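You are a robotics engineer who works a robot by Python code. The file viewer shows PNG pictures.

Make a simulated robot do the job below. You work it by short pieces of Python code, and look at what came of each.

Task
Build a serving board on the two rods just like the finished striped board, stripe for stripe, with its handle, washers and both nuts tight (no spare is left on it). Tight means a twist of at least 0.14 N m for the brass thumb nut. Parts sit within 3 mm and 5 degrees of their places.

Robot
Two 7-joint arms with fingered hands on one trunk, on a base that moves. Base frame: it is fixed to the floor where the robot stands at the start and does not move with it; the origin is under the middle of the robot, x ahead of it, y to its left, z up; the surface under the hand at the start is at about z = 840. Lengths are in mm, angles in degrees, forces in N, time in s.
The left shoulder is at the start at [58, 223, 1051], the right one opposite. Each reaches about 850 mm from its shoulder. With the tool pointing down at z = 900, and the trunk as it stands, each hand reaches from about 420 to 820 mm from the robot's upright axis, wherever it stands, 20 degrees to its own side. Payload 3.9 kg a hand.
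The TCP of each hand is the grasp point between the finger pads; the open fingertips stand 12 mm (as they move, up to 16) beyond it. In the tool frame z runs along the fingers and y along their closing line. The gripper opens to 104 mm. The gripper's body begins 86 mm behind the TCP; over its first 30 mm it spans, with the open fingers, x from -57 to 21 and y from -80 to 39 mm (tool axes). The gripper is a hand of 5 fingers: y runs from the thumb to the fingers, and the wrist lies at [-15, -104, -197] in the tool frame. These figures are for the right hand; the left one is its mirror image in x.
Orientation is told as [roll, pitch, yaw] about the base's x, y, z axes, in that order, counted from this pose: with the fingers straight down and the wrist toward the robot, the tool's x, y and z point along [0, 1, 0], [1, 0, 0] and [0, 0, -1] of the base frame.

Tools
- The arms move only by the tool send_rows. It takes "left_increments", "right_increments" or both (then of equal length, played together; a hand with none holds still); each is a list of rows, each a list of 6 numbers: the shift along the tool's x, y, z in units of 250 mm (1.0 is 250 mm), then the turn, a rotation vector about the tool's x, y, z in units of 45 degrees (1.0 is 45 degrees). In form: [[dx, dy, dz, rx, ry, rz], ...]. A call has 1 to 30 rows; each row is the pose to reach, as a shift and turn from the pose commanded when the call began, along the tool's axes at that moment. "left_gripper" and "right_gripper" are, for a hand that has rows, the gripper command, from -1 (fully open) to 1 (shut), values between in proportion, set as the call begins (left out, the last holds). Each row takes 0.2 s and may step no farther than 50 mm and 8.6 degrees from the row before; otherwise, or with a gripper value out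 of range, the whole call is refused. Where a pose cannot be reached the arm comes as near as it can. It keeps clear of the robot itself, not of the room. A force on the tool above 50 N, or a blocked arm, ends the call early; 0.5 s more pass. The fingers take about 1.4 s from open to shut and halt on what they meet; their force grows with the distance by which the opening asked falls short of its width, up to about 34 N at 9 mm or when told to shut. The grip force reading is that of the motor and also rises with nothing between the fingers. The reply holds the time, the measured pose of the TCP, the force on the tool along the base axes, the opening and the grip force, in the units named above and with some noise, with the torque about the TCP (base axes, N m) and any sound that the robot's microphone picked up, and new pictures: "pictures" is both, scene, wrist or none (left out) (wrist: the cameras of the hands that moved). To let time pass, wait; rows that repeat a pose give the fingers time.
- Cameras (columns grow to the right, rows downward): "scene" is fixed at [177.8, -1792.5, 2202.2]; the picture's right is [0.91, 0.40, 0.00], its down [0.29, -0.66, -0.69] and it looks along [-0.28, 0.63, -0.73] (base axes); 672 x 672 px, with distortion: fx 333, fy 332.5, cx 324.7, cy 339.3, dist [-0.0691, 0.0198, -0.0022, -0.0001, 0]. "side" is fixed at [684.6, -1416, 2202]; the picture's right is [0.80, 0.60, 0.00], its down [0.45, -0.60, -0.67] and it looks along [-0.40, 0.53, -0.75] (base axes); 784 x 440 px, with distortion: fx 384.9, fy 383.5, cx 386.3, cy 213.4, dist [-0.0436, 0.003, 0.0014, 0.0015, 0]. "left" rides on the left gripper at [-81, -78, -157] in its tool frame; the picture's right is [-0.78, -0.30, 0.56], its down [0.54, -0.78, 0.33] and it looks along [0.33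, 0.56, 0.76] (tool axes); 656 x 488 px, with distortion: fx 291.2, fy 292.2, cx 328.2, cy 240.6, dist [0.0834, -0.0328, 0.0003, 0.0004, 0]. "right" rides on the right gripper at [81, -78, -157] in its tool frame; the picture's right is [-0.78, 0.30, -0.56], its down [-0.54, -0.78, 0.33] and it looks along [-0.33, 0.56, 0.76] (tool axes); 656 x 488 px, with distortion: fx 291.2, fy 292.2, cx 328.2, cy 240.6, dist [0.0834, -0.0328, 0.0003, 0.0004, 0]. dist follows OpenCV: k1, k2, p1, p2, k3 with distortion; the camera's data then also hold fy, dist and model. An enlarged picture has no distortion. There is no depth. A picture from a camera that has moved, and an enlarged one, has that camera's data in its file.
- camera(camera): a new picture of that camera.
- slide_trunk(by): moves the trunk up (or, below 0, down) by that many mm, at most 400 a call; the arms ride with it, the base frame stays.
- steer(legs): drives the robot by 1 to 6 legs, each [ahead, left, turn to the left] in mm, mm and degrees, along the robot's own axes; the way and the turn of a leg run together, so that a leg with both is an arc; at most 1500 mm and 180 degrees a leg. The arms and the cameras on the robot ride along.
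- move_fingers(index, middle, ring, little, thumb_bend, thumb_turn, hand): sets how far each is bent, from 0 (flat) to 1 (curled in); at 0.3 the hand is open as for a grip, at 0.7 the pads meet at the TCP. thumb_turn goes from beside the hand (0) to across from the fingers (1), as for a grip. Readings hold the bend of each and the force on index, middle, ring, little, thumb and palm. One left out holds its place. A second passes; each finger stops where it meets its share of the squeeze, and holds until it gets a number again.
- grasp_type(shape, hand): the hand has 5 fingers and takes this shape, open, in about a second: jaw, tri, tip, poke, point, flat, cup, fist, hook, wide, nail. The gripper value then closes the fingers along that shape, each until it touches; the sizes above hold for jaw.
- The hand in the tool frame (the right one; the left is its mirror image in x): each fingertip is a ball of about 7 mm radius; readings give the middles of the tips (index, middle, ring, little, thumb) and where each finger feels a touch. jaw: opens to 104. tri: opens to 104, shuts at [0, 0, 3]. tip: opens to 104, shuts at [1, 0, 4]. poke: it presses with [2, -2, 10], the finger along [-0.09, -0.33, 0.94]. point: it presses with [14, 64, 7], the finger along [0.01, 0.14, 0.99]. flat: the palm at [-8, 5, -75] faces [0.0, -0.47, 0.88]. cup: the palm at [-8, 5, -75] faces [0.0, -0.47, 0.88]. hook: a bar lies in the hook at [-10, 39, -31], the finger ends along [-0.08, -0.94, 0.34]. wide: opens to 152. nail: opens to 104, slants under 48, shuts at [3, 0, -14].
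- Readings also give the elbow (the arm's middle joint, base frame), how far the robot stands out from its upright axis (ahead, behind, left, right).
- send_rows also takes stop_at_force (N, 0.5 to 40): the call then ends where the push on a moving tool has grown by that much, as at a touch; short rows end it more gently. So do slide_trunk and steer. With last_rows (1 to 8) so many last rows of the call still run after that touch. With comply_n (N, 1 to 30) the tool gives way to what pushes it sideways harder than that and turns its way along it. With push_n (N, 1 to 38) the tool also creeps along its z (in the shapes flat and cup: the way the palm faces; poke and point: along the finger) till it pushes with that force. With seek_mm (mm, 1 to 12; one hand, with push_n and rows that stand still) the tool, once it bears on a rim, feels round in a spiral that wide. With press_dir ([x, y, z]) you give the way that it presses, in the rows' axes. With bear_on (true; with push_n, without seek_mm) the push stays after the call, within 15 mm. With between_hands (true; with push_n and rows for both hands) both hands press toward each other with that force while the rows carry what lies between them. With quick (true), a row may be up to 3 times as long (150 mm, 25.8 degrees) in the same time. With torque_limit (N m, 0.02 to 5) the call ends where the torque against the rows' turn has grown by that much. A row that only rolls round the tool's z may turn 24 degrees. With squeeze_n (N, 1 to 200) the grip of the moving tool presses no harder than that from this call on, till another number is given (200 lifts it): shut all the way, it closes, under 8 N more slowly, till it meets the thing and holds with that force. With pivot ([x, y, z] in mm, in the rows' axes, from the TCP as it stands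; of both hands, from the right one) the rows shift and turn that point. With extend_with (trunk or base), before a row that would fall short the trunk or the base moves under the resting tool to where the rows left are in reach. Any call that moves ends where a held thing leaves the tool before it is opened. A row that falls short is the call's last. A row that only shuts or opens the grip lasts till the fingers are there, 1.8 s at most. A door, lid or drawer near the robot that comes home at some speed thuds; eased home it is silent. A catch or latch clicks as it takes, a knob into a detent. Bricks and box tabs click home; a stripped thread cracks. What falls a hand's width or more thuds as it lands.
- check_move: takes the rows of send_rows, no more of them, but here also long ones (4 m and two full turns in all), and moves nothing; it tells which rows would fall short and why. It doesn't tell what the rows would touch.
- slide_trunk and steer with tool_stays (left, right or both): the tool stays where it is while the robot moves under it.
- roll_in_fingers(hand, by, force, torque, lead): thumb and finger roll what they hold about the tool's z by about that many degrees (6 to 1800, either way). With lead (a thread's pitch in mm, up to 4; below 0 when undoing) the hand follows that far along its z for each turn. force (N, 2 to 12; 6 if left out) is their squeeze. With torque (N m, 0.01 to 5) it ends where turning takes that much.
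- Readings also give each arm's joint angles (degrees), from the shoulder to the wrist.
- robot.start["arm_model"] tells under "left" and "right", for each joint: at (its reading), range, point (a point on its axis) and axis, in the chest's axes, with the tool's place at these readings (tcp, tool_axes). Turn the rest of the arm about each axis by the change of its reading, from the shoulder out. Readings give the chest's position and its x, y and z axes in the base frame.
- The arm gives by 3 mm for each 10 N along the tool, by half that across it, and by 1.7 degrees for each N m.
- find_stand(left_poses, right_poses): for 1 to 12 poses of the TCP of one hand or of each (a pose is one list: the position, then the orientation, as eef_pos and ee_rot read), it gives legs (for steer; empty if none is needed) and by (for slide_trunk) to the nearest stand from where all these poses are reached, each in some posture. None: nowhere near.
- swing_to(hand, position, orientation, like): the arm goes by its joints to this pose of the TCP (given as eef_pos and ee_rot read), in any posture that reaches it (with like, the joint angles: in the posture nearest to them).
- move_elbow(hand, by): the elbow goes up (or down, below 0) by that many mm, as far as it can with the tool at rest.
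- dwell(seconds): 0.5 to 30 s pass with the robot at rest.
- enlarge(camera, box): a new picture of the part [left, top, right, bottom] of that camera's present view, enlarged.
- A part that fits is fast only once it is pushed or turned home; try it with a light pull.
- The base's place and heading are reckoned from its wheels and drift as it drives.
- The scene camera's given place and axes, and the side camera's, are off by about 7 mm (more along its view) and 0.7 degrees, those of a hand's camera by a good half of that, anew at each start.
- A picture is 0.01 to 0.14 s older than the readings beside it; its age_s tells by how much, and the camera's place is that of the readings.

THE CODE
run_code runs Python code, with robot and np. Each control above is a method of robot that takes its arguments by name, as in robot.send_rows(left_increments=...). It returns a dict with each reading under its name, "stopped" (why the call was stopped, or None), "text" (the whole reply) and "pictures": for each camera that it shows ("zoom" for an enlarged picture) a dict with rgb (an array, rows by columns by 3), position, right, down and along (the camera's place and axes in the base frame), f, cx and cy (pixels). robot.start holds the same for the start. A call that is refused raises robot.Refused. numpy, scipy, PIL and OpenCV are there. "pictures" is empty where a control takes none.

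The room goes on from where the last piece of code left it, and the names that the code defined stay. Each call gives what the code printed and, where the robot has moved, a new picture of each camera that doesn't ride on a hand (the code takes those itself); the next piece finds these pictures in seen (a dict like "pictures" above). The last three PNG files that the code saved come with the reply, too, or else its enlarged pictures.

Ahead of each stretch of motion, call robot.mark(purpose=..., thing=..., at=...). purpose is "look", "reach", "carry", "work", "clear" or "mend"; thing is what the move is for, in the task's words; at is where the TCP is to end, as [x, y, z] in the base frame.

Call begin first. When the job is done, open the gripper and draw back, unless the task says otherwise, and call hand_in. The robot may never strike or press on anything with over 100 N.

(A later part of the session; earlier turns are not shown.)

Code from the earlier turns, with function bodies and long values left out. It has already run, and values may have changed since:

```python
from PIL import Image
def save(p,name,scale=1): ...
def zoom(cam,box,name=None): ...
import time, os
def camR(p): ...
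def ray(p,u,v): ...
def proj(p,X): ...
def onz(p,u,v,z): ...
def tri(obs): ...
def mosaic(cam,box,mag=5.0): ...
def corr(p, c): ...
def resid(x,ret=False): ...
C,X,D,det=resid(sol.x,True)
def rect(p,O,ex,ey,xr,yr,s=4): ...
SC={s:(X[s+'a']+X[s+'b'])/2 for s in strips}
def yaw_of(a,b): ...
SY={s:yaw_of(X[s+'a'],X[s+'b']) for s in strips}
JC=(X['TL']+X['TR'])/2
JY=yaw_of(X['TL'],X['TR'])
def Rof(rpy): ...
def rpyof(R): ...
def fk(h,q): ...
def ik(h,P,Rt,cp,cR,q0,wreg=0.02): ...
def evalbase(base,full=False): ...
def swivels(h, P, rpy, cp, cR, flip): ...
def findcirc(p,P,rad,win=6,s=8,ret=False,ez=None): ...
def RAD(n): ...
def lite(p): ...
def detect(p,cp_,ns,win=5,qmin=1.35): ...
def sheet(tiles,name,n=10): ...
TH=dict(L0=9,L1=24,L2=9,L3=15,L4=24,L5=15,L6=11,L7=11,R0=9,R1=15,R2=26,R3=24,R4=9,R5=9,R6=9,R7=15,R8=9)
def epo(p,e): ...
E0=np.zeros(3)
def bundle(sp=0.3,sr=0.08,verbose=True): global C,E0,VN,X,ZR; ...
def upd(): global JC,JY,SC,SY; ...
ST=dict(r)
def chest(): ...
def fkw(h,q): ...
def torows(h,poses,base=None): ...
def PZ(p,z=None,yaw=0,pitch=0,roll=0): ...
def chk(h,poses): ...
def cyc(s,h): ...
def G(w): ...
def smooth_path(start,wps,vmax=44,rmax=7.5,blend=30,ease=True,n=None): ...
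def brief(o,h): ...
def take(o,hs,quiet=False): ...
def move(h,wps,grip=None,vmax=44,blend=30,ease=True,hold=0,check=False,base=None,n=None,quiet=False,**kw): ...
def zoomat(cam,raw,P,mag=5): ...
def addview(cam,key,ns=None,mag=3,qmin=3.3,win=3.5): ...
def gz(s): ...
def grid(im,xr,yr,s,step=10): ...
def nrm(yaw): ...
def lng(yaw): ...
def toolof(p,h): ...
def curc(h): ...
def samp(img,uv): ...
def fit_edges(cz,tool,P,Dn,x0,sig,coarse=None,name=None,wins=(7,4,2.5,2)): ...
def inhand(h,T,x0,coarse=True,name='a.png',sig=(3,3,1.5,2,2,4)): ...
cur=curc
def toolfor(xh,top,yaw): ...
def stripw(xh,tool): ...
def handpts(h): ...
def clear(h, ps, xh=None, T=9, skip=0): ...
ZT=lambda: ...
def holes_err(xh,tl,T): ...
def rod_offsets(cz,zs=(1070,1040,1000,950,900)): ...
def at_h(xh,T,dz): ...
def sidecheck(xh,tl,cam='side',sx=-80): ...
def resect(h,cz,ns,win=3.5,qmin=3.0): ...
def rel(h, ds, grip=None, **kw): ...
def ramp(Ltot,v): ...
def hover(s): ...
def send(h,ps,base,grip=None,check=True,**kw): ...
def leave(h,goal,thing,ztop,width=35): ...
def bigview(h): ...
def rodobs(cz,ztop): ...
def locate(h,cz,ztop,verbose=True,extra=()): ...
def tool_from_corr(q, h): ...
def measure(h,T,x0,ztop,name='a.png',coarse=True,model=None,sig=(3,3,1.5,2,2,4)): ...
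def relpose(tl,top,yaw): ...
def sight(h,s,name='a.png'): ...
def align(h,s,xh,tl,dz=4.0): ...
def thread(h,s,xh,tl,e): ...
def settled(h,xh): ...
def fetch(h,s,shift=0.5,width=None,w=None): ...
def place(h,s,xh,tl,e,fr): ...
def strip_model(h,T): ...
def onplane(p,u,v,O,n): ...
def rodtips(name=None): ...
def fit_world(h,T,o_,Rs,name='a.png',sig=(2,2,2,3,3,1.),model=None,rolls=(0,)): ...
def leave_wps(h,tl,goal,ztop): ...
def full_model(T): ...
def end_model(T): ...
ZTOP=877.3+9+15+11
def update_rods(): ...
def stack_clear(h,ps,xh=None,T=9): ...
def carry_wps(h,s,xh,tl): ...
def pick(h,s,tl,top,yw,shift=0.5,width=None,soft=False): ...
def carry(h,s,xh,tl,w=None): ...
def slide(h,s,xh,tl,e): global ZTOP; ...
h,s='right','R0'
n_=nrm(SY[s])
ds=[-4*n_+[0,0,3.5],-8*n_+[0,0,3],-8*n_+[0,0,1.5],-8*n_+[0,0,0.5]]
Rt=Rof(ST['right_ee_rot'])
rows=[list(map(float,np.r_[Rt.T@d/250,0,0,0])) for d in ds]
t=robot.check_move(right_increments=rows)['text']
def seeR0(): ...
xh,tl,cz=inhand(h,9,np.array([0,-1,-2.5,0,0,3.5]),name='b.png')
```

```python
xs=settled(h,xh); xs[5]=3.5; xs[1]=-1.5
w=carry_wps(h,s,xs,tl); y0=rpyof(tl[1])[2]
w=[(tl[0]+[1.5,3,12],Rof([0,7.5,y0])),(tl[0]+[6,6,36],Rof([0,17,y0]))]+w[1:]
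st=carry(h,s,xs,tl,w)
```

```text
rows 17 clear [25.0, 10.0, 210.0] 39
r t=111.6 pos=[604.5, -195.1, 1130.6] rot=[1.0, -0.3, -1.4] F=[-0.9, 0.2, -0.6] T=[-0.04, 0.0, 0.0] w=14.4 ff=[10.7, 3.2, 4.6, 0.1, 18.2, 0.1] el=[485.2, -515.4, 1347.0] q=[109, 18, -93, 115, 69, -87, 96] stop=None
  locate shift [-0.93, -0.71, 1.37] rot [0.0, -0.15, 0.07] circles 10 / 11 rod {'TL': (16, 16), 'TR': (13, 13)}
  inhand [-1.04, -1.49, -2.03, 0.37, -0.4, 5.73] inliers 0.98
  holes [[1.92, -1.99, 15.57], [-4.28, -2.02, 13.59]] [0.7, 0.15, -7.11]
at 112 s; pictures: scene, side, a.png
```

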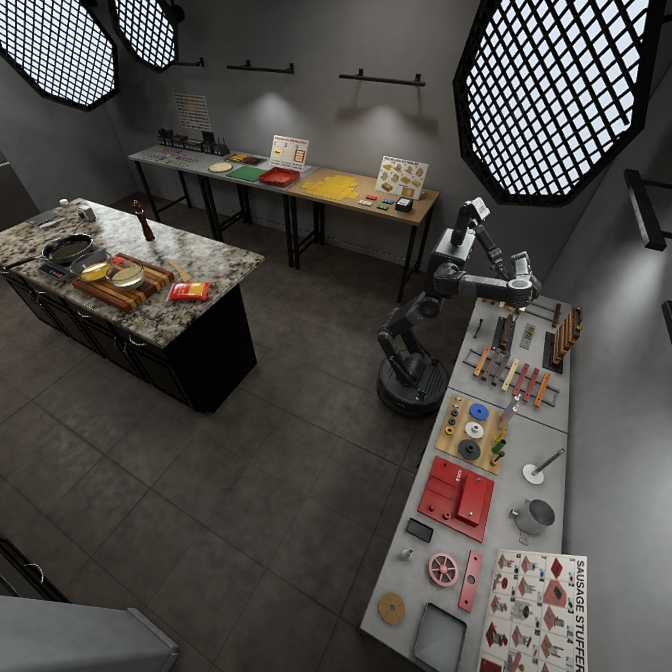

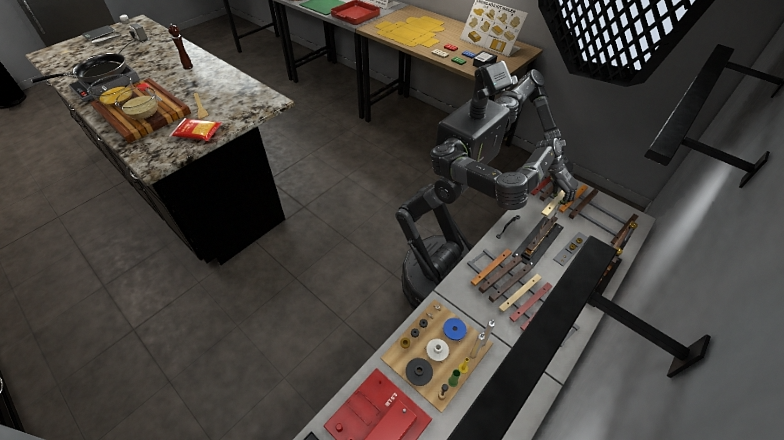

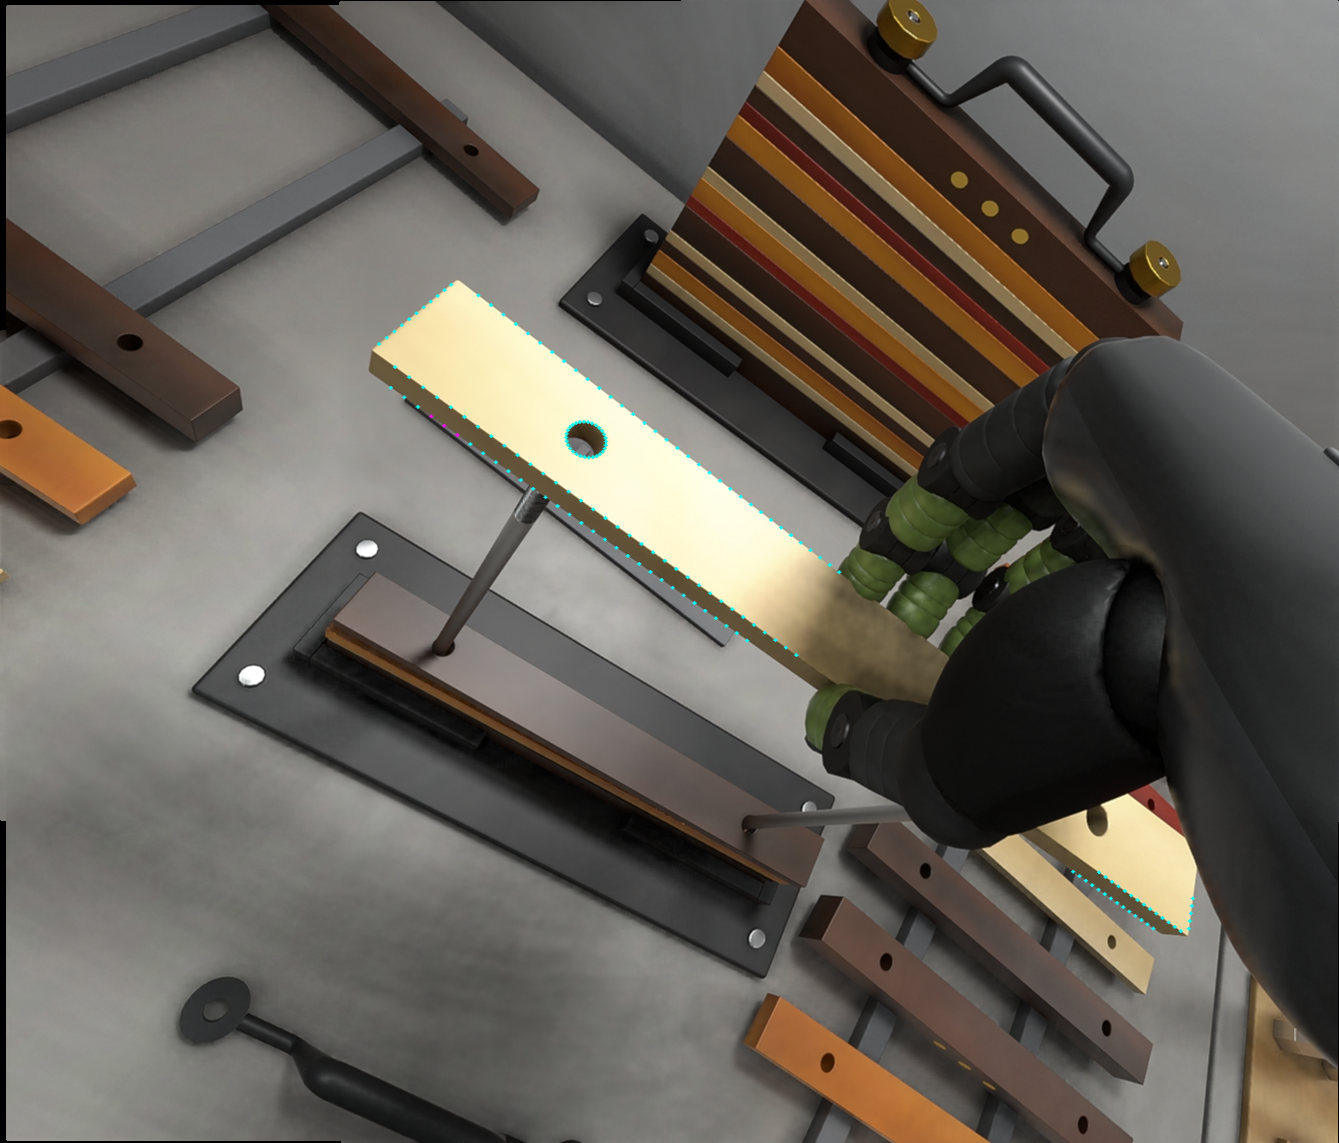

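```python
place(h,s,*st); print(ZTOP)
o=leave('right',hover('R7'),'cream strip',ZTOP)
update_rods(); zoom('side',[510,195,580,270],'c.png');
```

```text
r t=112.4 pos=[604.9, -193.1, 1119.6] rot=[0.5, -0.6, 0.6] F=[0.6, 0.1, -0.9] T=[-0.01, 0.0, 0.01] w=14.4 ff=[10.6, 3.1, 4.5, 0.0, 18.2, 0.0] el=[487.7, -513.1, 1341.2] q=[107, 18, -94, 116, 68, -85, 95] stop=None
  locate shift [-1.18, -0.67, -0.19] rot [-0.02, -0.16, 0.1] circles 10 / 11 rod {'TL': (16, 16), 'TR': (13, 14)}
  inhand [-1.02, -1.51, -2.01, 0.37, -0.44, 5.8] inliers 0.98
  holes [[0.2, 0.28, 3.51], [-0.55, 0.13, 3.08]] [0.14, -0.09, -5.16]
r t=114.0 pos=[607.2, -191.4, 1102.3] rot=[0.3, 0.0, 1.2] F=[-0.5, -0.2, -0.2] T=[0.0, -0.03, 0.0] w=14.3 ff=[10.6, 2.9, 4.7, 0.0, 18.3, 0.0] el=[490.5, -513.9, 1333.0] q=[106, 17, -95, 116, 66, -85, 95] stop=None
  locate shift [0.63, -0.5, -0.34] rot [0.01, -0.16, 0.02] circles 11 / 11 rod {'TL': (16, 16), 'TR': (9, 12)}
  inhand [-0.96, -1.72, -2.02, 0.19, -0.83, 5.95] inliers 0.99
  holes [[0.68, 0.11, -13.42], [0.9, -0.04, -11.99]] [-0.52, 0.21, -4.81]
r t=122.7 pos=[606.1, -191.5, 917.9] rot=[0.4, -0.5, 1.1] F=[-1.5, 0.4, 1.4] T=[0.0, 0.0, 0.03] w=14.3 ff=[12.4, 1.6, 3.8, 0.0, 18.5, 0.0] el=[507.1, -496.6, 1225.1] q=[86, 14, -112, 111, 39, -76, 106] stop=stopped in row 13 (right hand): the force on the tool changed by as much as was asked; the commanded pose now lies on the row's line, as far along as the tool got
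inhand right [-0.6 -2.6 -2.7 -0.  -0.5  5.7] inliers 0.97
  gap [-0.2 -0.4]
921.3
rows 16 clear [22.0, 1000000000.0, 113.0]
r t=127.8 pos=[799.3, -529.8, 900.2] rot=[0.1, 0.3, -14.1] F=[-0.3, -0.5, -0.4] T=[0.01, -0.04, -0.01] w=33.2 ff=[0.0, 0.0, 0.1, 0.0, 0.0, 0.0] el=[445.0, -619.2, 1239.6] q=[90, 37, -120, 70, 63, -38, 65] stop=None
  rods [('TL', [0.0, -0.8]), ('TR', [0.1, -0.8]), ('TR', [0.0, -0.9])] [602.15, -195.01, 1109.6] -4.85
at 128 s; pictures: scene, side, a.png, b.png, c.png
```

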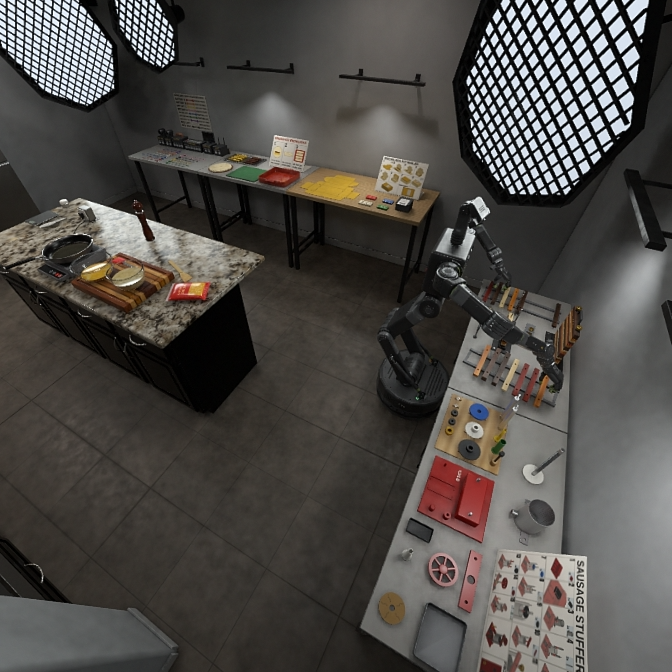

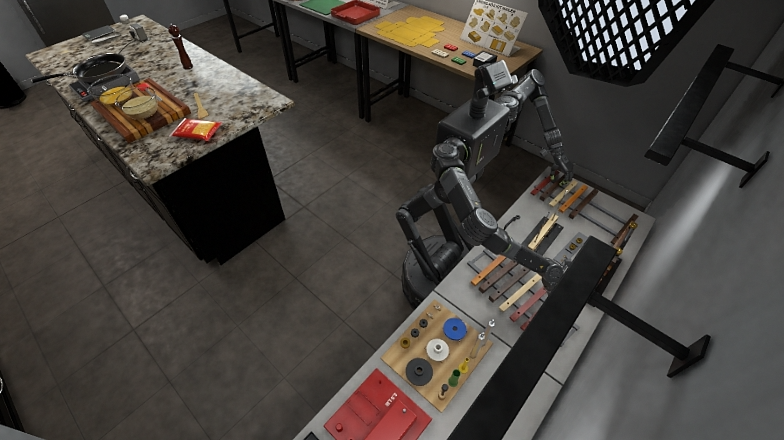

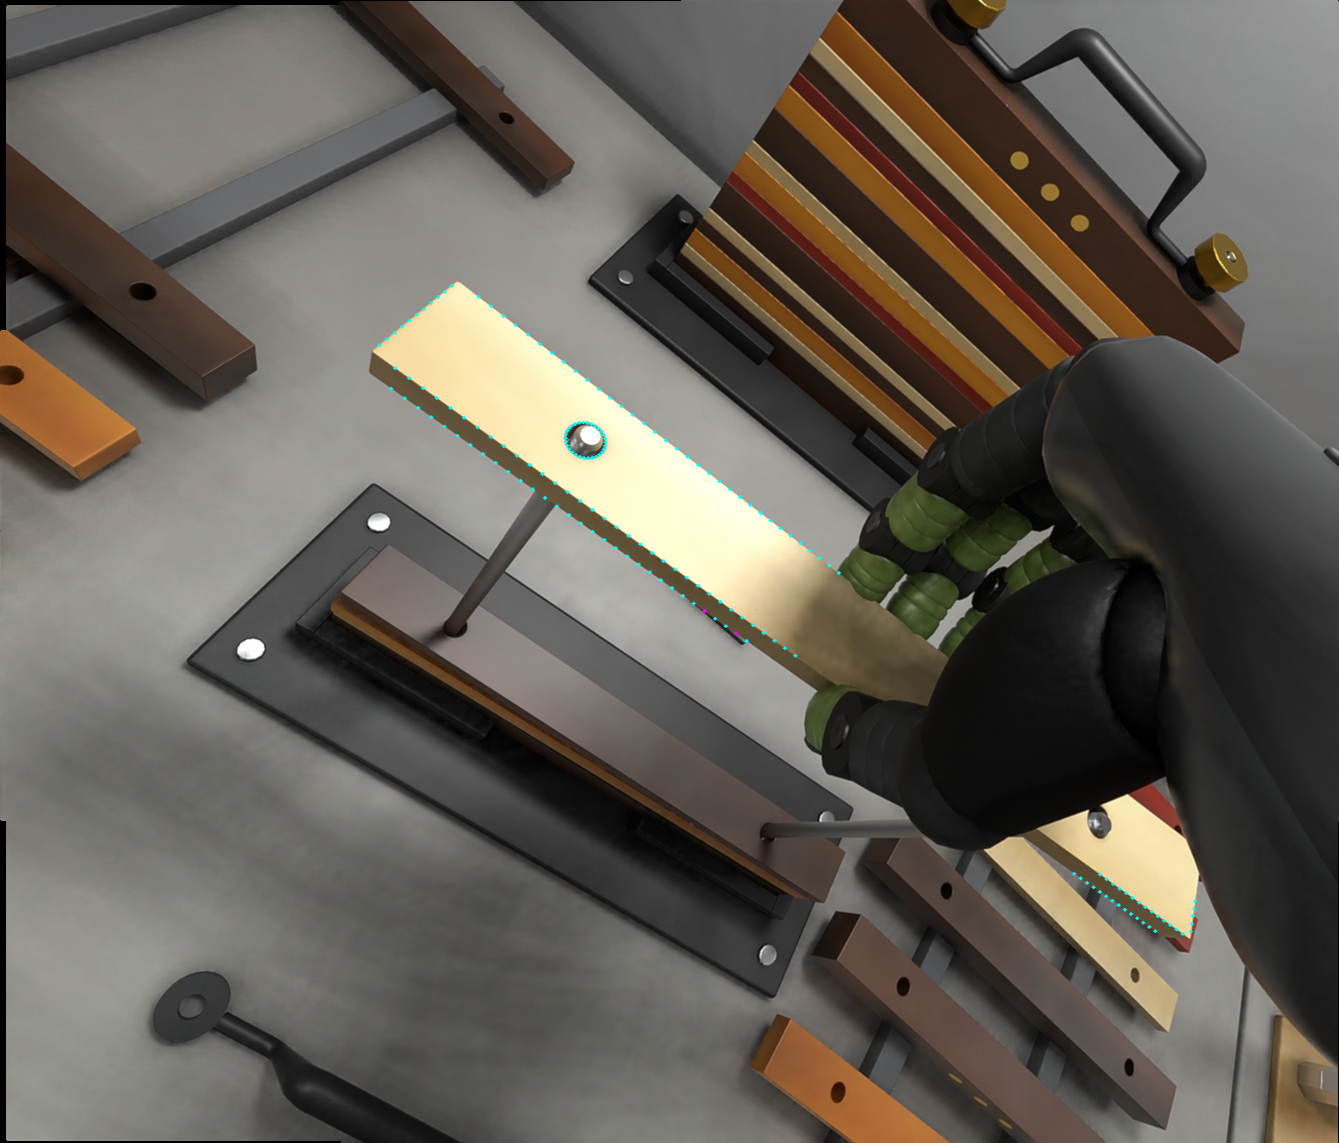

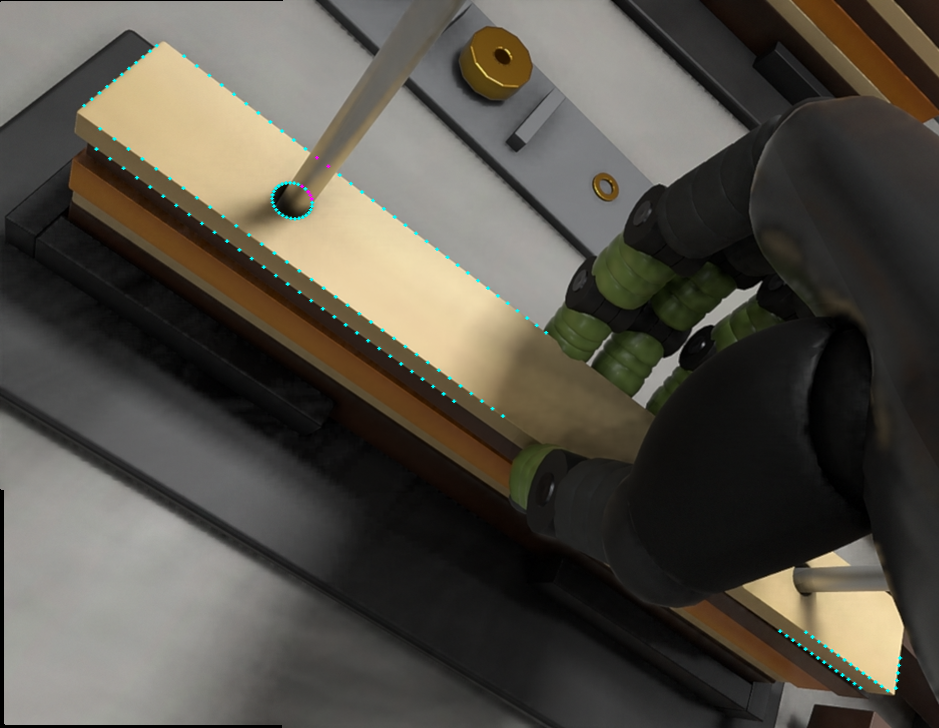

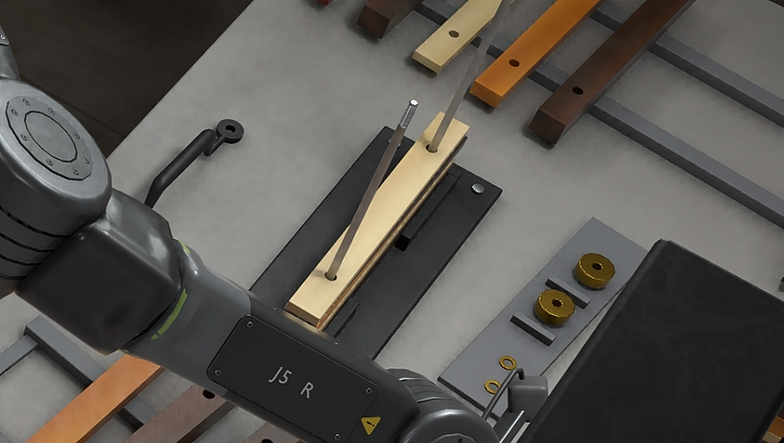

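```python
cp,cR=chest()
LAMP=[np.array(v,float) for v in((70,625,1483),(365,402,1318),(618,122,1473),(740,-60,1800))]
def lampdist(p):
    a,b,c=LAMP[:3]; n=np.cross(a-b,c-b); n/=np.linalg.norm(n); n*=np.sign(n@[-1,-1,0]); m=1e9
    for u,v in zip(LAMP[:-1],LAMP[1:]):
        t=np.clip((p-u)@(v-u)/((v-u)@(v-u)),0,1); m=min(m,np.linalg.norm(p-u-t*(v-u)))
    q=p-n*((p-b)@n)
    ins=all(np.cross(v-u,q-u)@np.cross(b-a,c-b)>0 for u,v in zip(LAMP[:-1],LAMP[1:]))
    return min(m,abs((p-b)@n)) if ins else m
def simarm(h,q,ps):
    q=np.array(q,float); out=[]
    for a,b in zip(ps[:-1],ps[1:]):
        for t in(.5,1):
            q,e,el=ik(h,a[0]+(b[0]-a[0])*t,b[1],cp,cR,q,0.05); out.append((el,q.copy(),e))
    return out
def rep(out): 
    d=[lampdist(o[0]) for o in out]; i=int(np.argmin(d)); return 'min lamp',round(d[i]),out[i][0].round().tolist(),'end',out[-1][0].round().tolist(),out[-1][1].round().tolist(),'err',round(max(o[2] for o in out),1)
xs=np.array([0,-1.7,-5,0,0,-2.8])
for s_,q0 in(('L5',[59,63,-81,92,51,-40,39]),('L6',[76,46,-102,65,73,-31,27])):
    t0=toolfor(xs,SC[s_],SY[s_]); print(s_,rep(simarm('left',q0,[t0]+smooth_path(t0,carry_wps('left',s_,xs,t0),blend=45))))
t0=toolfor(xs,SC['L1'],SY['L1']); pp=[cur('left'),t0]+smooth_path(t0,carry_wps('left','L1',xs,t0),blend=45)
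print('L1',rep(simarm('left',ST['left_joint angles'],pp)))
for m,q,el in swivels('left',ST['left_eef_pos'],ST['left_ee_rot'],cp,cR,False)[2:11:2]: print(q,el,rep(simarm('left',q,pp)))
```

```text
L5 ('min lamp', 102, [405.0, 317.0, 1249.0], 'end', [546.0, 126.0, 1266.0], [92.0, 24.0, -76.0, 120.0, 61.0, -102.0, 87.0], 'err', np.float64(0.0))
L6 ('min lamp', 64, [422.0, 300.0, 1302.0], 'end', [532.0, 135.0, 1340.0], [107.0, 25.0, -93.0, 120.0, 68.0, -88.0, 93.0], 'err', np.float64(0.0))
L1 ('min lamp', 40, [430.0, 281.0, 1349.0], 'end', [515.0, 133.0, 1386.0], [117.0, 24.0, -100.0, 120.0, 74.0, -81.0, 95.0], 'err', np.float64(0.0))
[  91.   99. -125.  132.   32.  -38.   56.] [ 225.  367. 1240.] ('min lamp', 45, [434.0, 282.0, 1337.0], 'end', [521.0, 134.0, 1370.0], [113.0, 25.0, -97.0, 120.0, 73.0, -84.0, 94.0], 'err', np.float64(0.0))
[  69.   97. -105.  132.   29.  -36.   61.] [ 236.  367. 1255.] ('min lamp', 76, [400.0, 319.0, 1277.0], 'end', [540.0, 132.0, 1306.0], [100.0, 25.0, -83.0, 120.0, 66.0, -96.0, 89.0], 'err', np.float64(0.0))
[ 47.  97. -85. 132.  27. -34.  65.] [ 245.  367. 1267.] ('min lamp', 102, [344.0, 346.0, 1235.0], 'end', [548.0, 118.0, 1246.0], [88.0, 22.0, -70.0, 120.0, 59.0, -107.0, 84.0], 'err', np.float64(0.0))
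[ 25.  98. -65. 132.  24. -33.  70.] [ 255.  365. 1279.] ('min lamp', 113, [257.0, 365.0, 1278.0], 'end', [549.0, 100.0, 1203.0], [79.0, 19.0, -62.0, 120.0, 52.0, -115.0, 78.0], 'err', np.float64(0.0))
[  2. 100. -45. 132.  19. -31.  79.] [ 270.  362. 1297.] ('min lamp', 94, [274.0, 361.0, 1302.0], 'end', [549.0, 100.0, 1203.0], [79.0, 19.0, -62.0, 120.0, 52.0, -115.0, 78.0], 'err', np.float64(0.0))
at 128 s; pictures: none, as the robot has not moved
```

```python
def left_wps(s,xh,tl,a1=150,n1=-55,z1=925,a2=20,n2=-62,z2=1090):
    T=TH[s]; n,l=nrm(JY),lng(JY); far=(tl[0]-JC)@n
    w=[(tl[0]+[0,0,38],tl[1])]
    p0=JC+l*262+n*np.clip(far,-45,0); p0[2]=max(918,tl[0][2]+40)
    if far<-60 or far>0: w.append(toolfor(xh,p0,JY-2))
    p1=JC+l*a1+n*n1; p1[2]=z1; p2=JC+l*a2+n*n2; p2[2]=z2
    p3=JC+n*-34; p3[2]=ZT()+T+24
    p4=JC+n*-8; p4[2]=ZT()+T+24
    fin=JC.copy(); fin[2]=ZT()+T+13
    return w+[toolfor(xh,p,JY) for p in(p1,p2,p3,p4,fin)]
def trial(s,q0,start,**k):
    t0=toolfor(xs,SC[s],SY[s]); ps=smooth_path(t0,left_wps(s,xs,t0,**k),blend=40)
    return len(ps),clear('left',[t0]+ps,xs,TH[s]),stack_clear('left',[t0]+ps,xs,TH[s]),rep(simarm('left',q0,[start,t0]+ps))
for k in (dict(),dict(a1=120,a2=0,z2=1060),dict(a1=180,n1=-45,a2=40,n2=-45,z2=1060),dict(a1=150,n1=-45,a2=10,n2=-45,z2=1050)):
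    print(k,trial('L1',ST['left_joint angles'],cur('left'),**k))
```

```text
{} (15, [4.0, 10.0, 212.0], 11, ('min lamp', 94, [335.0, 350.0, 1245.0], 'end', [528.0, 135.0, 1351.0], [109.0, 25.0, -93.0, 120.0, 71.0, -88.0, 93.0], 'err', np.float64(0.0)))
{'a1': 120, 'a2': 0, 'z2': 1060} (15, [2.0, 10.0, 212.0], 6, ('min lamp', 94, [342.0, 347.0, 1245.0], 'end', [532.0, 135.0, 1339.0], [107.0, 25.0, -90.0, 120.0, 70.0, -90.0, 92.0], 'err', np.float64(0.0)))
{'a1': 180, 'n1': -45, 'a2': 40, 'n2': -45, 'z2': 1060} (14, [-1.0, 10.0, 212.0], 20, ('min lamp', 94, [343.0, 347.0, 1245.0], 'end', [525.0, 135.0, 1358.0], [111.0, 25.0, -94.0, 120.0, 71.0, -86.0, 93.0], 'err', np.float64(0.0)))
{'a1': 150, 'n1': -45, 'a2': 10, 'n2': -45, 'z2': 1050} (15, [-1.0, 10.0, 212.0], 6, ('min lamp', 94, [339.0, 349.0, 1245.0], 'end', [529.0, 135.0, 1348.0], [109.0, 25.0, -92.0, 120.0, 70.0, -88.0, 93.0], 'err', np.float64(0.0)))
at 128 s; pictures: none, as the robot has not moved
```

```python
KW=dict(a1=150,n1=-76,z1=922,a2=5,n2=-72,z2=1060)
print(trial('L1',ST['left_joint angles'],cur('left'),**KW))
def shrink(*ns,f=0.55,out='v.png'):
    ims=[Image.open(n).convert('RGB') for n in ns]; ims=[i.resize((int(i.width*520/i.height),520),Image.LANCZOS) for i in ims]
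    W=Image.new('RGB',(sum(i.width for i in ims),520)); x=0
    for i in ims: W.paste(i,(x,0)); x+=i.width
    for n in ns: os.replace(n,n.replace('.png','.keep'))
    W.save(out)
_carry=carry
def carry(h,s,xh,tl,w=None):
    if h=='left':
        opts=[w or carry_wps(h,s,xh,tl),left_wps(s,xh,tl,**KW)]
        for w in opts:
            ps=smooth_path(tl,w,blend=45); rp_=rep(simarm('left',ST['left_joint angles'],[tl]+ps)); print('  ',rp_)
            if rp_[1]>=85: break
        else: raise Exception('lamp')
    return _carry(h,s,xh,tl,w)
def settled(h,xh):
    sg=1 if h=='right' else -1; return np.array([xh[0],-1.2 if h=='right' else -1.7,xh[2],0.3 if h=='right' else -0.2,-0.5 if h=='right' else 0.1,0.5*xh[5]+0.5*(2.3 if h=='right' else -1.8)])
h,s='left','L1'
try: st=fetch(h,s,shift=0)
finally: shrink('b.png','a.png')
```

```text
(15, [15.0, 10.0, 212.0], 26, ('min lamp', 94, [340.0, 348.0, 1245.0], 'end', [532.0, 135.0, 1337.0], [106.0, 25.0, -90.0, 120.0, 69.0, -90.0, 92.0], 'err', np.float64(0.0)))
  strip seen off by [-0.41, -1.38, 0.79] 0.03 inliers 0.9
l t=129.7 pos=[534.5, 164.6, 871.9] rot=[0.0, -0.2, -9.9] F=[0.5, 0.0, -0.7] T=[-0.01, -0.02, -0.03] w=35.7 ff=[0.1, 0.1, 0.1, 0.0, 0.0, 0.0] el=[245.0, 362.0, 1240.7] q=[91, 95, -133, 127, 20, -33, 66] stop=None
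  before closing [-0.9, 0.8, -7.3, 0.4, 0.1, -0.1] 0.93
l t=130.9 pos=[534.5, 163.0, 869.9] rot=[0.0, -0.3, -9.7] F=[0.1, -1.3, 0.1] T=[0.01, -0.01, -0.01] w=19.4 ff=[7.1, 4.2, 1.8, 0.0, 13.2, 0.1] el=[250.9, 364.0, 1244.2] q=[89, 94, -132, 127, 18, -33, 69] stop=None
  tips [[-4.6, 17.4, 4.1], [10.8, 15.7, 3.2], [28.4, 15.1, -0.3], [42.9, 14.5, -12.3], [-0.6, -16.7, 3.1]]
inhand left [ 0.2 -1.1 -8.   0.9 -0.  -5. ] inliers 0.95
   ('min lamp', 45, [434.0, 282.0, 1337.0], 'end', [521.0, 135.0, 1369.0], [113.0, 25.0, -97.0, 120.0, 72.0, -83.0, 94.0], 'err', np.float64(0.0))
   ('min lamp', 98, [337.0, 349.0, 1240.0], 'end', [535.0, 136.0, 1326.0], [104.0, 25.0, -88.0, 120.0, 68.0, -92.0, 91.0], 'err', np.float64(0.0))
rows 15 clear [14.0, 10.0, 211.0] 26
l t=135.4 pos=[606.1, -196.2, 1138.3] rot=[0.0, 0.4, -8.4] F=[0.2, -0.8, -0.4] T=[0.0, 0.0, 0.0] w=18.0 ff=[9.3, 5.7, 3.0, 0.0, 18.0, 0.1] el=[536.8, 137.5, 1325.9] q=[104, 26, -88, 121, 68, -91, 90] stop=None
  locate shift [0.15, -0.27, 0.52] rot [0.03, 0.02, 0.03] circles 16 / 16 rod {'TL': (14, 15), 'TR': (15, 15)}
  inhand [0.69, -0.65, -7.72, 0.91, 0.28, -4.69] inliers 0.95
  holes [[0.65, -0.11, 12.62], [3.96, -0.23, 11.64]] [0.34, 1.28, -3.65]
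at 135 s; pictures: scene, side, v.png
```

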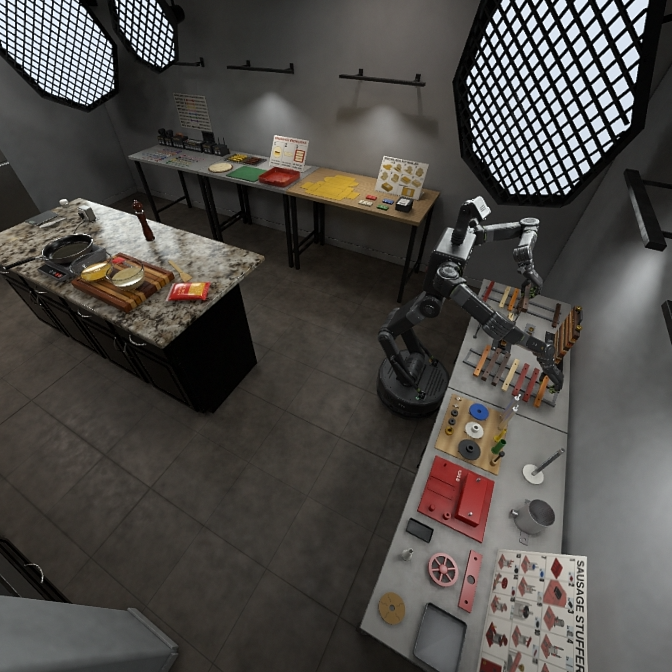

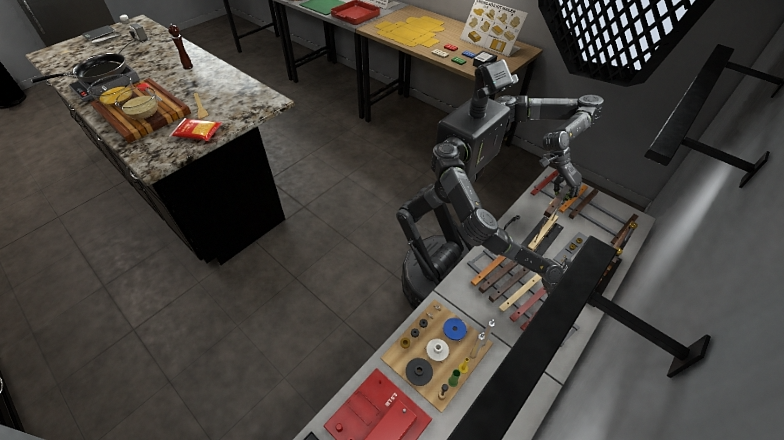

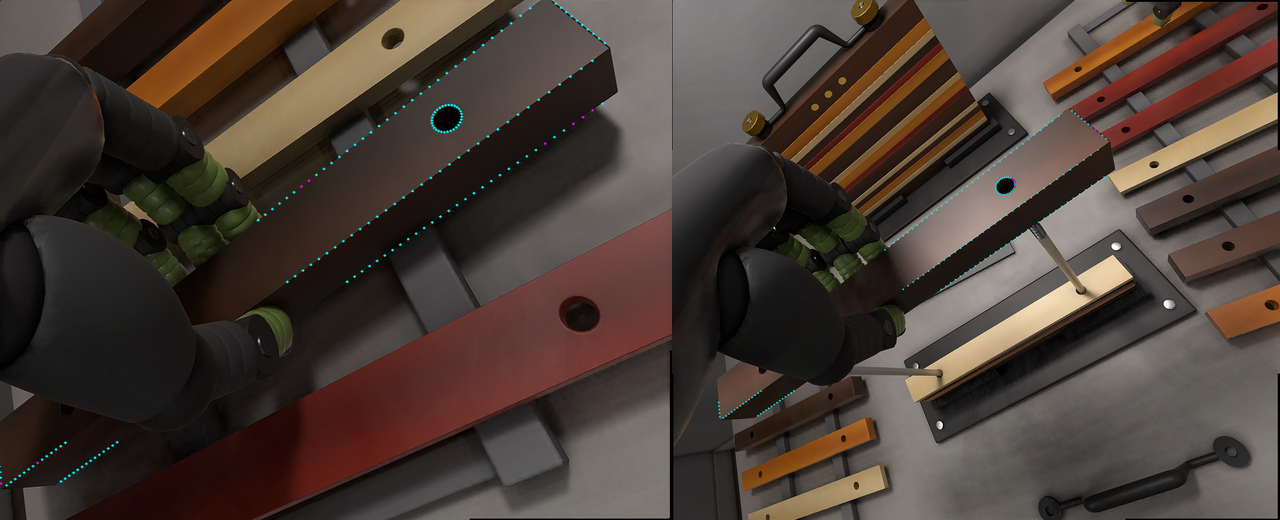

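```python
def settled(h,xh): return np.array([xh[0],xh[1],xh[2],xh[3]*.7,xh[4],xh[5]*0.9])
_brief=brief
def brief(o,h): return f"{h[0]} t={o['time']} pos={o[h+'_eef_pos']} F={o[h+'_wrist_force']} w={o[h+'_gripper_width']} ff={o[h+'_finger forces'][:5]} el={np.round(o[h+'_elbow']).astype(int).tolist()} {(o['stopped'] or '')[:60]}"
_leave=leave
def leave(h,goal,thing,ztop,width=35):
    if h=='left':
        tl=cur(h); rp_=rep(simarm('left',ST['left_joint angles'],[tl]+smooth_path(tl,leave_wps(h,tl,goal,ztop),blend=28))); print('  ',rp_); assert rp_[1]>=80
    return _leave(h,goal,thing,ztop,width)
try:
    place(h,s,*st); print('ZTOP',ZTOP)
    o=leave('left',hover('L0'),'thick dark strip',ZTOP); update_rods()
    h,s='left','L0'; st=fetch(h,s,shift=0)
finally: shrink('b.png','a.png')
```

```text
l t=135.9 pos=[602.2, -193.5, 1130.2] F=[0.8, 0.1, -1.6] w=18.0 ff=[9.2, 5.7, 3.0, 0.0, 18.0] el=[536, 142, 1325] 
  locate shift [1.13, -0.07, -1.88] rot [-0.11, -0.14, 0.04] circles 16 / 16 rod {'TL': (13, 14), 'TR': (15, 15)}
  inhand [0.68, -0.63, -7.69, 0.92, 0.3, -4.69] inliers 0.91
  holes [[0.04, 0.55, 4.39], [0.61, 0.39, 4.31]] [0.02, -0.07, -4.64]
l t=137.5 pos=[603.0, -193.7, 1112.4] F=[0.1, -0.6, -1.6] w=18.0 ff=[9.2, 5.6, 3.0, 0.0, 17.9] el=[538, 139, 1315] 
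  locate shift [1.95, -0.16, -2.32] rot [-0.03, -0.01, -0.0] circles 15 / 15 rod {'TL': (12, 12), 'TR': (15, 15)}
  inhand [0.57, -1.07, -8.63, 0.86, 0.9, -4.98] inliers 0.96
  holes [[-0.06, 0.06, -11.2], [1.19, -0.09, -12.85]] [0.58, -0.07, -4.4]
l t=138.8 pos=[603.1, -193.5, 1102.1] F=[1.0, 0.6, 1.4] w=17.9 ff=[8.9, 5.5, 2.7, 0.1, 16.9] el=[534, 142, 1310] stopped in row 1 (left hand): the force on the tool changed 
inhand left [ 0.6 -1.2 -7.8  0.3  1.  -4.1] inliers 0.91
  gap [166.4 166.2]
Traceback (most recent call last):
  File "code73", line 11, in <module>
    place(h,s,*st); print('ZTOP',ZTOP)
    ~~~~~^^^^^^^^^
  File "code42", line 14, in place
    xh,tl,e=thread(h,s,xh,tl,e); slide(h,s,xh,tl,e)
                                 ~~~~~^^^^^^^^^^^^^
  File "code63", line 60, in slide
    assert np.abs(gap).max()<4, 'not down'
           ^^^^^^^^^^^^^^^^^^^
AssertionError: not down
at 139 s; pictures: scene, side, v.png
```

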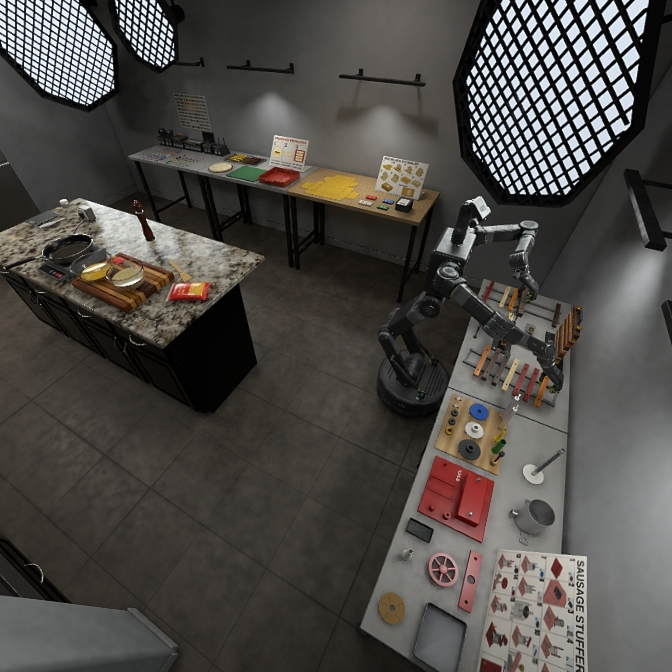

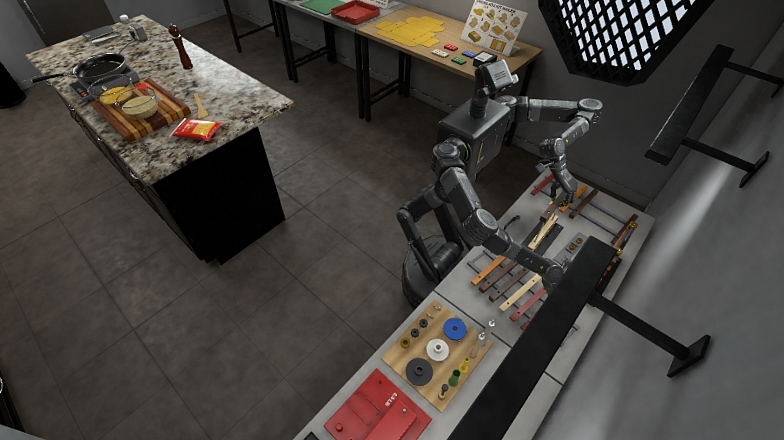

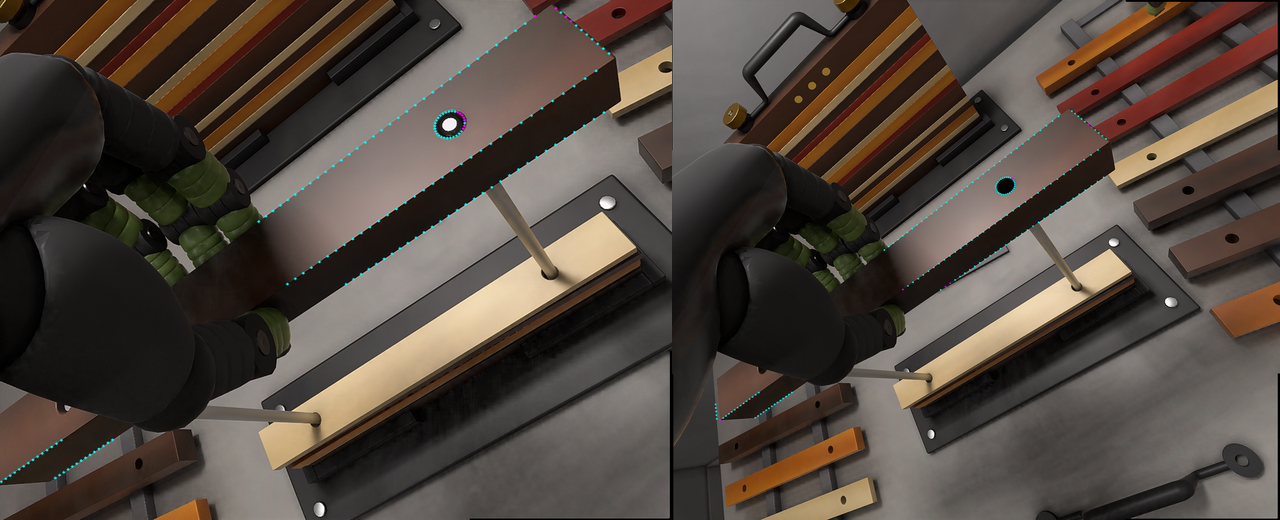

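```python
print(ST['left_wrist_force'],ST['left_torque'])
xh,tl,q,fr=measure(h,24,np.array([0.6,-1.2,-7.8,0.3,1,-4.1]),ZTOP); e,rp_=holes_err(xh,tl,24); print(e.round(2).tolist(),rp_)
rodtips()
raw=corr(robot.camera(camera='left')['pictures']['left'],C['left'])
z=zoomat('left',raw,X['TR']-[0,0,10],6); save(z,'a.png')
rw=epo(corr(robot.camera(camera='side')['pictures']['side'],C['side']),E0); save(zoomat('side',rw,JC,9),'b.png'); shrink('a.png','b.png')
```

```text
[1.0, 0.6, 1.4] [-0.01, 0.01, 0.0]
  locate shift [2.46, -0.18, -0.61] rot [-0.18, 0.11, 0.01] circles 16 / 17 rod {'TL': (11, 11), 'TR': (13, 13)}
  inhand [0.56, -1.22, -7.81, 0.35, 1.03, -4.17] inliers 0.94
[[1.38, 0.15, -22.71], [-0.83, -0.0, -23.08]] [ 0.1 -0.2 -5.6]
TL side [ 9.4 -9.9  0. ] 2.5
TL scene [-0.4  1.2  0. ] 4.9
TR side [-1.   0.3  0. ] 6.5
TR scene [-1.2  1.1  0. ] 6.2
at 139 s; pictures: v.png
```

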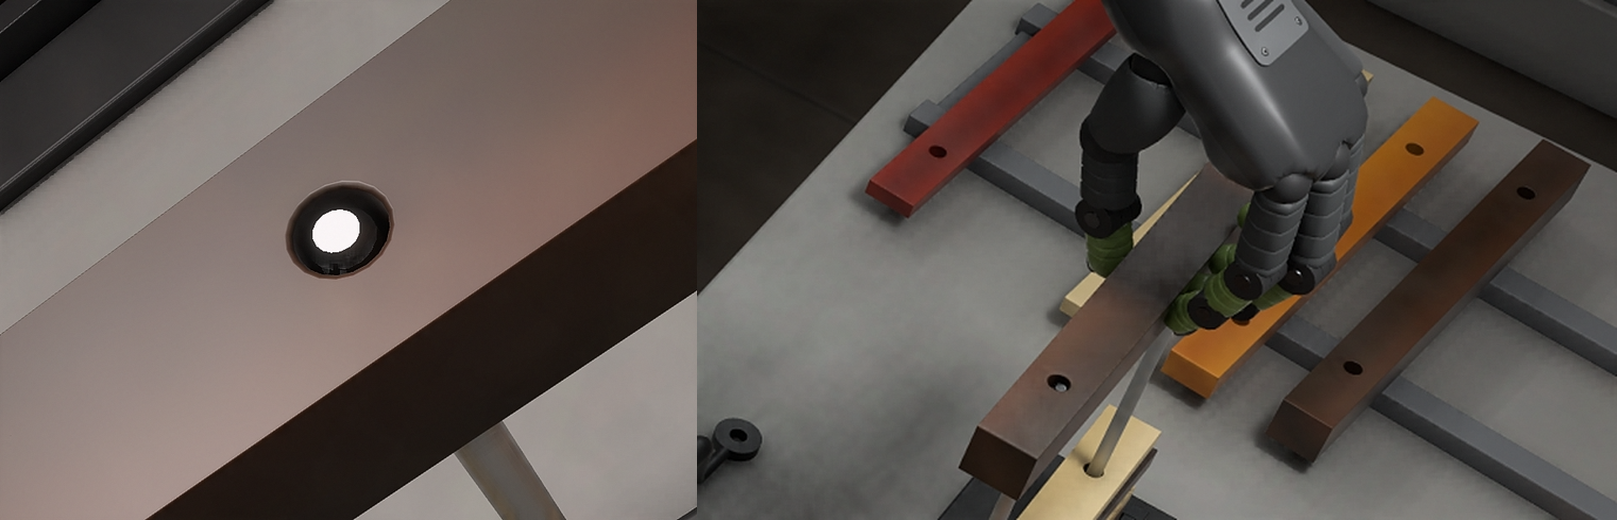

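```python
def slide(h,s,xh,tl,e,first=False):
    global ZTOP
    T=TH[s]
    for k in range(3):
        z0=e[:,2].mean(); Ld=JC[2]+z0-ZTOP
        zs=([-0.7] if k or first else [])+list(np.linspace(0,Ld-5,max(1,int(np.ceil((Ld-5)/20)))+1)[1:])+[Ld-3,Ld-1,Ld+1,Ld+3]
        o=send(h,[at_h(xh,T,z0-z) for z in zs],tl,stop_at_force=5)
        x2,tl,cz=inhand(h,T,xh,False,'b.png'); e,rp_=holes_err(x2,tl,T); gap=e[:,2]+JC[2]-ZTOP; print('  gap',gap.round(1))
        if np.abs(gap).max()<4: ZTOP+=T; return
        xh,tl,q,fr=measure(h,T,x2,ZTOP); e,rp_=holes_err(xh,tl,T); print('  holes',e.round(2).tolist(),rp_.round(2).tolist())
        assert fr>0.7 and abs(rp_[0])<2.5 and np.abs(e[:,:2]).max()<2.5 and e[:,2].mean()<z0-1,'not down'
    raise Exception('not down')
try:
    slide(h,s,xh,tl,e,True); print('ZTOP',ZTOP)
    o=leave('left',hover('L0'),'thick dark strip',ZTOP); update_rods()
    h,s='left','L0'; st=fetch(h,s,shift=0)
finally: shrink(*[n for n in('b.png','a.png') if os.path.exists(n)])
```

```text
l t=140.0 pos=[603.4, -195.1, 1101.0] F=[-0.2, 0.4, -1.1] w=17.7 ff=[9.0, 5.4, 2.7, 0.1, 16.9] el=[536, 142, 1307] stopped in row 2 (left hand): the force on the tool changed 
inhand left [ 0.8 -1.2 -7.4  0.1 -0.1 -3.5] inliers 0.91
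  gap [163.3 165.6]
  locate shift [0.87, -0.06, -0.43] rot [-0.04, 0.01, 0.01] circles 15 / 17 rod {'TL': (11, 11), 'TR': (13, 13)}
  inhand [0.86, -1.36, -7.72, 0.12, 0.13, -3.57] inliers 0.93
  holes [[1.31, -0.28, -24.93], [-0.65, -0.42, -23.07]] [-0.68, -0.36, -5.55]
l t=141.4 pos=[603.0, -194.3, 1095.8] F=[0.7, 2.1, 1.3] w=17.7 ff=[9.1, 5.4, 2.9, 0.1, 17.2] el=[538, 139, 1307] stopped in row 2 (left hand): the force on the tool changed 
inhand left [  1.6  -2.8 -11.1   0.1  -2.   -4.6] inliers 0.75
  gap [158.  165.2]
  locate shift [2.09, -0.7, -0.04] rot [-0.04, -0.03, 0.05] circles 16 / 18 rod {'TL': (9, 10), 'TR': (13, 13)}
  inhand [1.89, -1.26, -8.03, 0.02, -4.26, -3.49] inliers 0.92
  holes [[-0.53, -0.64, -36.26], [-0.59, -0.25, -23.07]] [-4.74, -0.06, -4.86]
Traceback (most recent call last):
  File "code75", line 15, in <module>
    slide(h,s,xh,tl,e,True); print('ZTOP',ZTOP)
    ~~~~~^^^^^^^^^^^^^^^^^^
  File "code75", line 12, in slide
    assert fr>0.7 and abs(rp_[0])<2.5 and np.abs(e[:,:2]).max()<2.5 and e[:,2].mean()<z0-1,'not down'
           ^^^^^^^^^^^^^^^^^^^^^^^^^^^^^^^^^^^^^^^^^^^^^^^^^^^^^^^^^^^^^^^^^^^^^^^^^^^^^^^
AssertionError: not down
at 141 s; pictures: scene, side, v.png
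```

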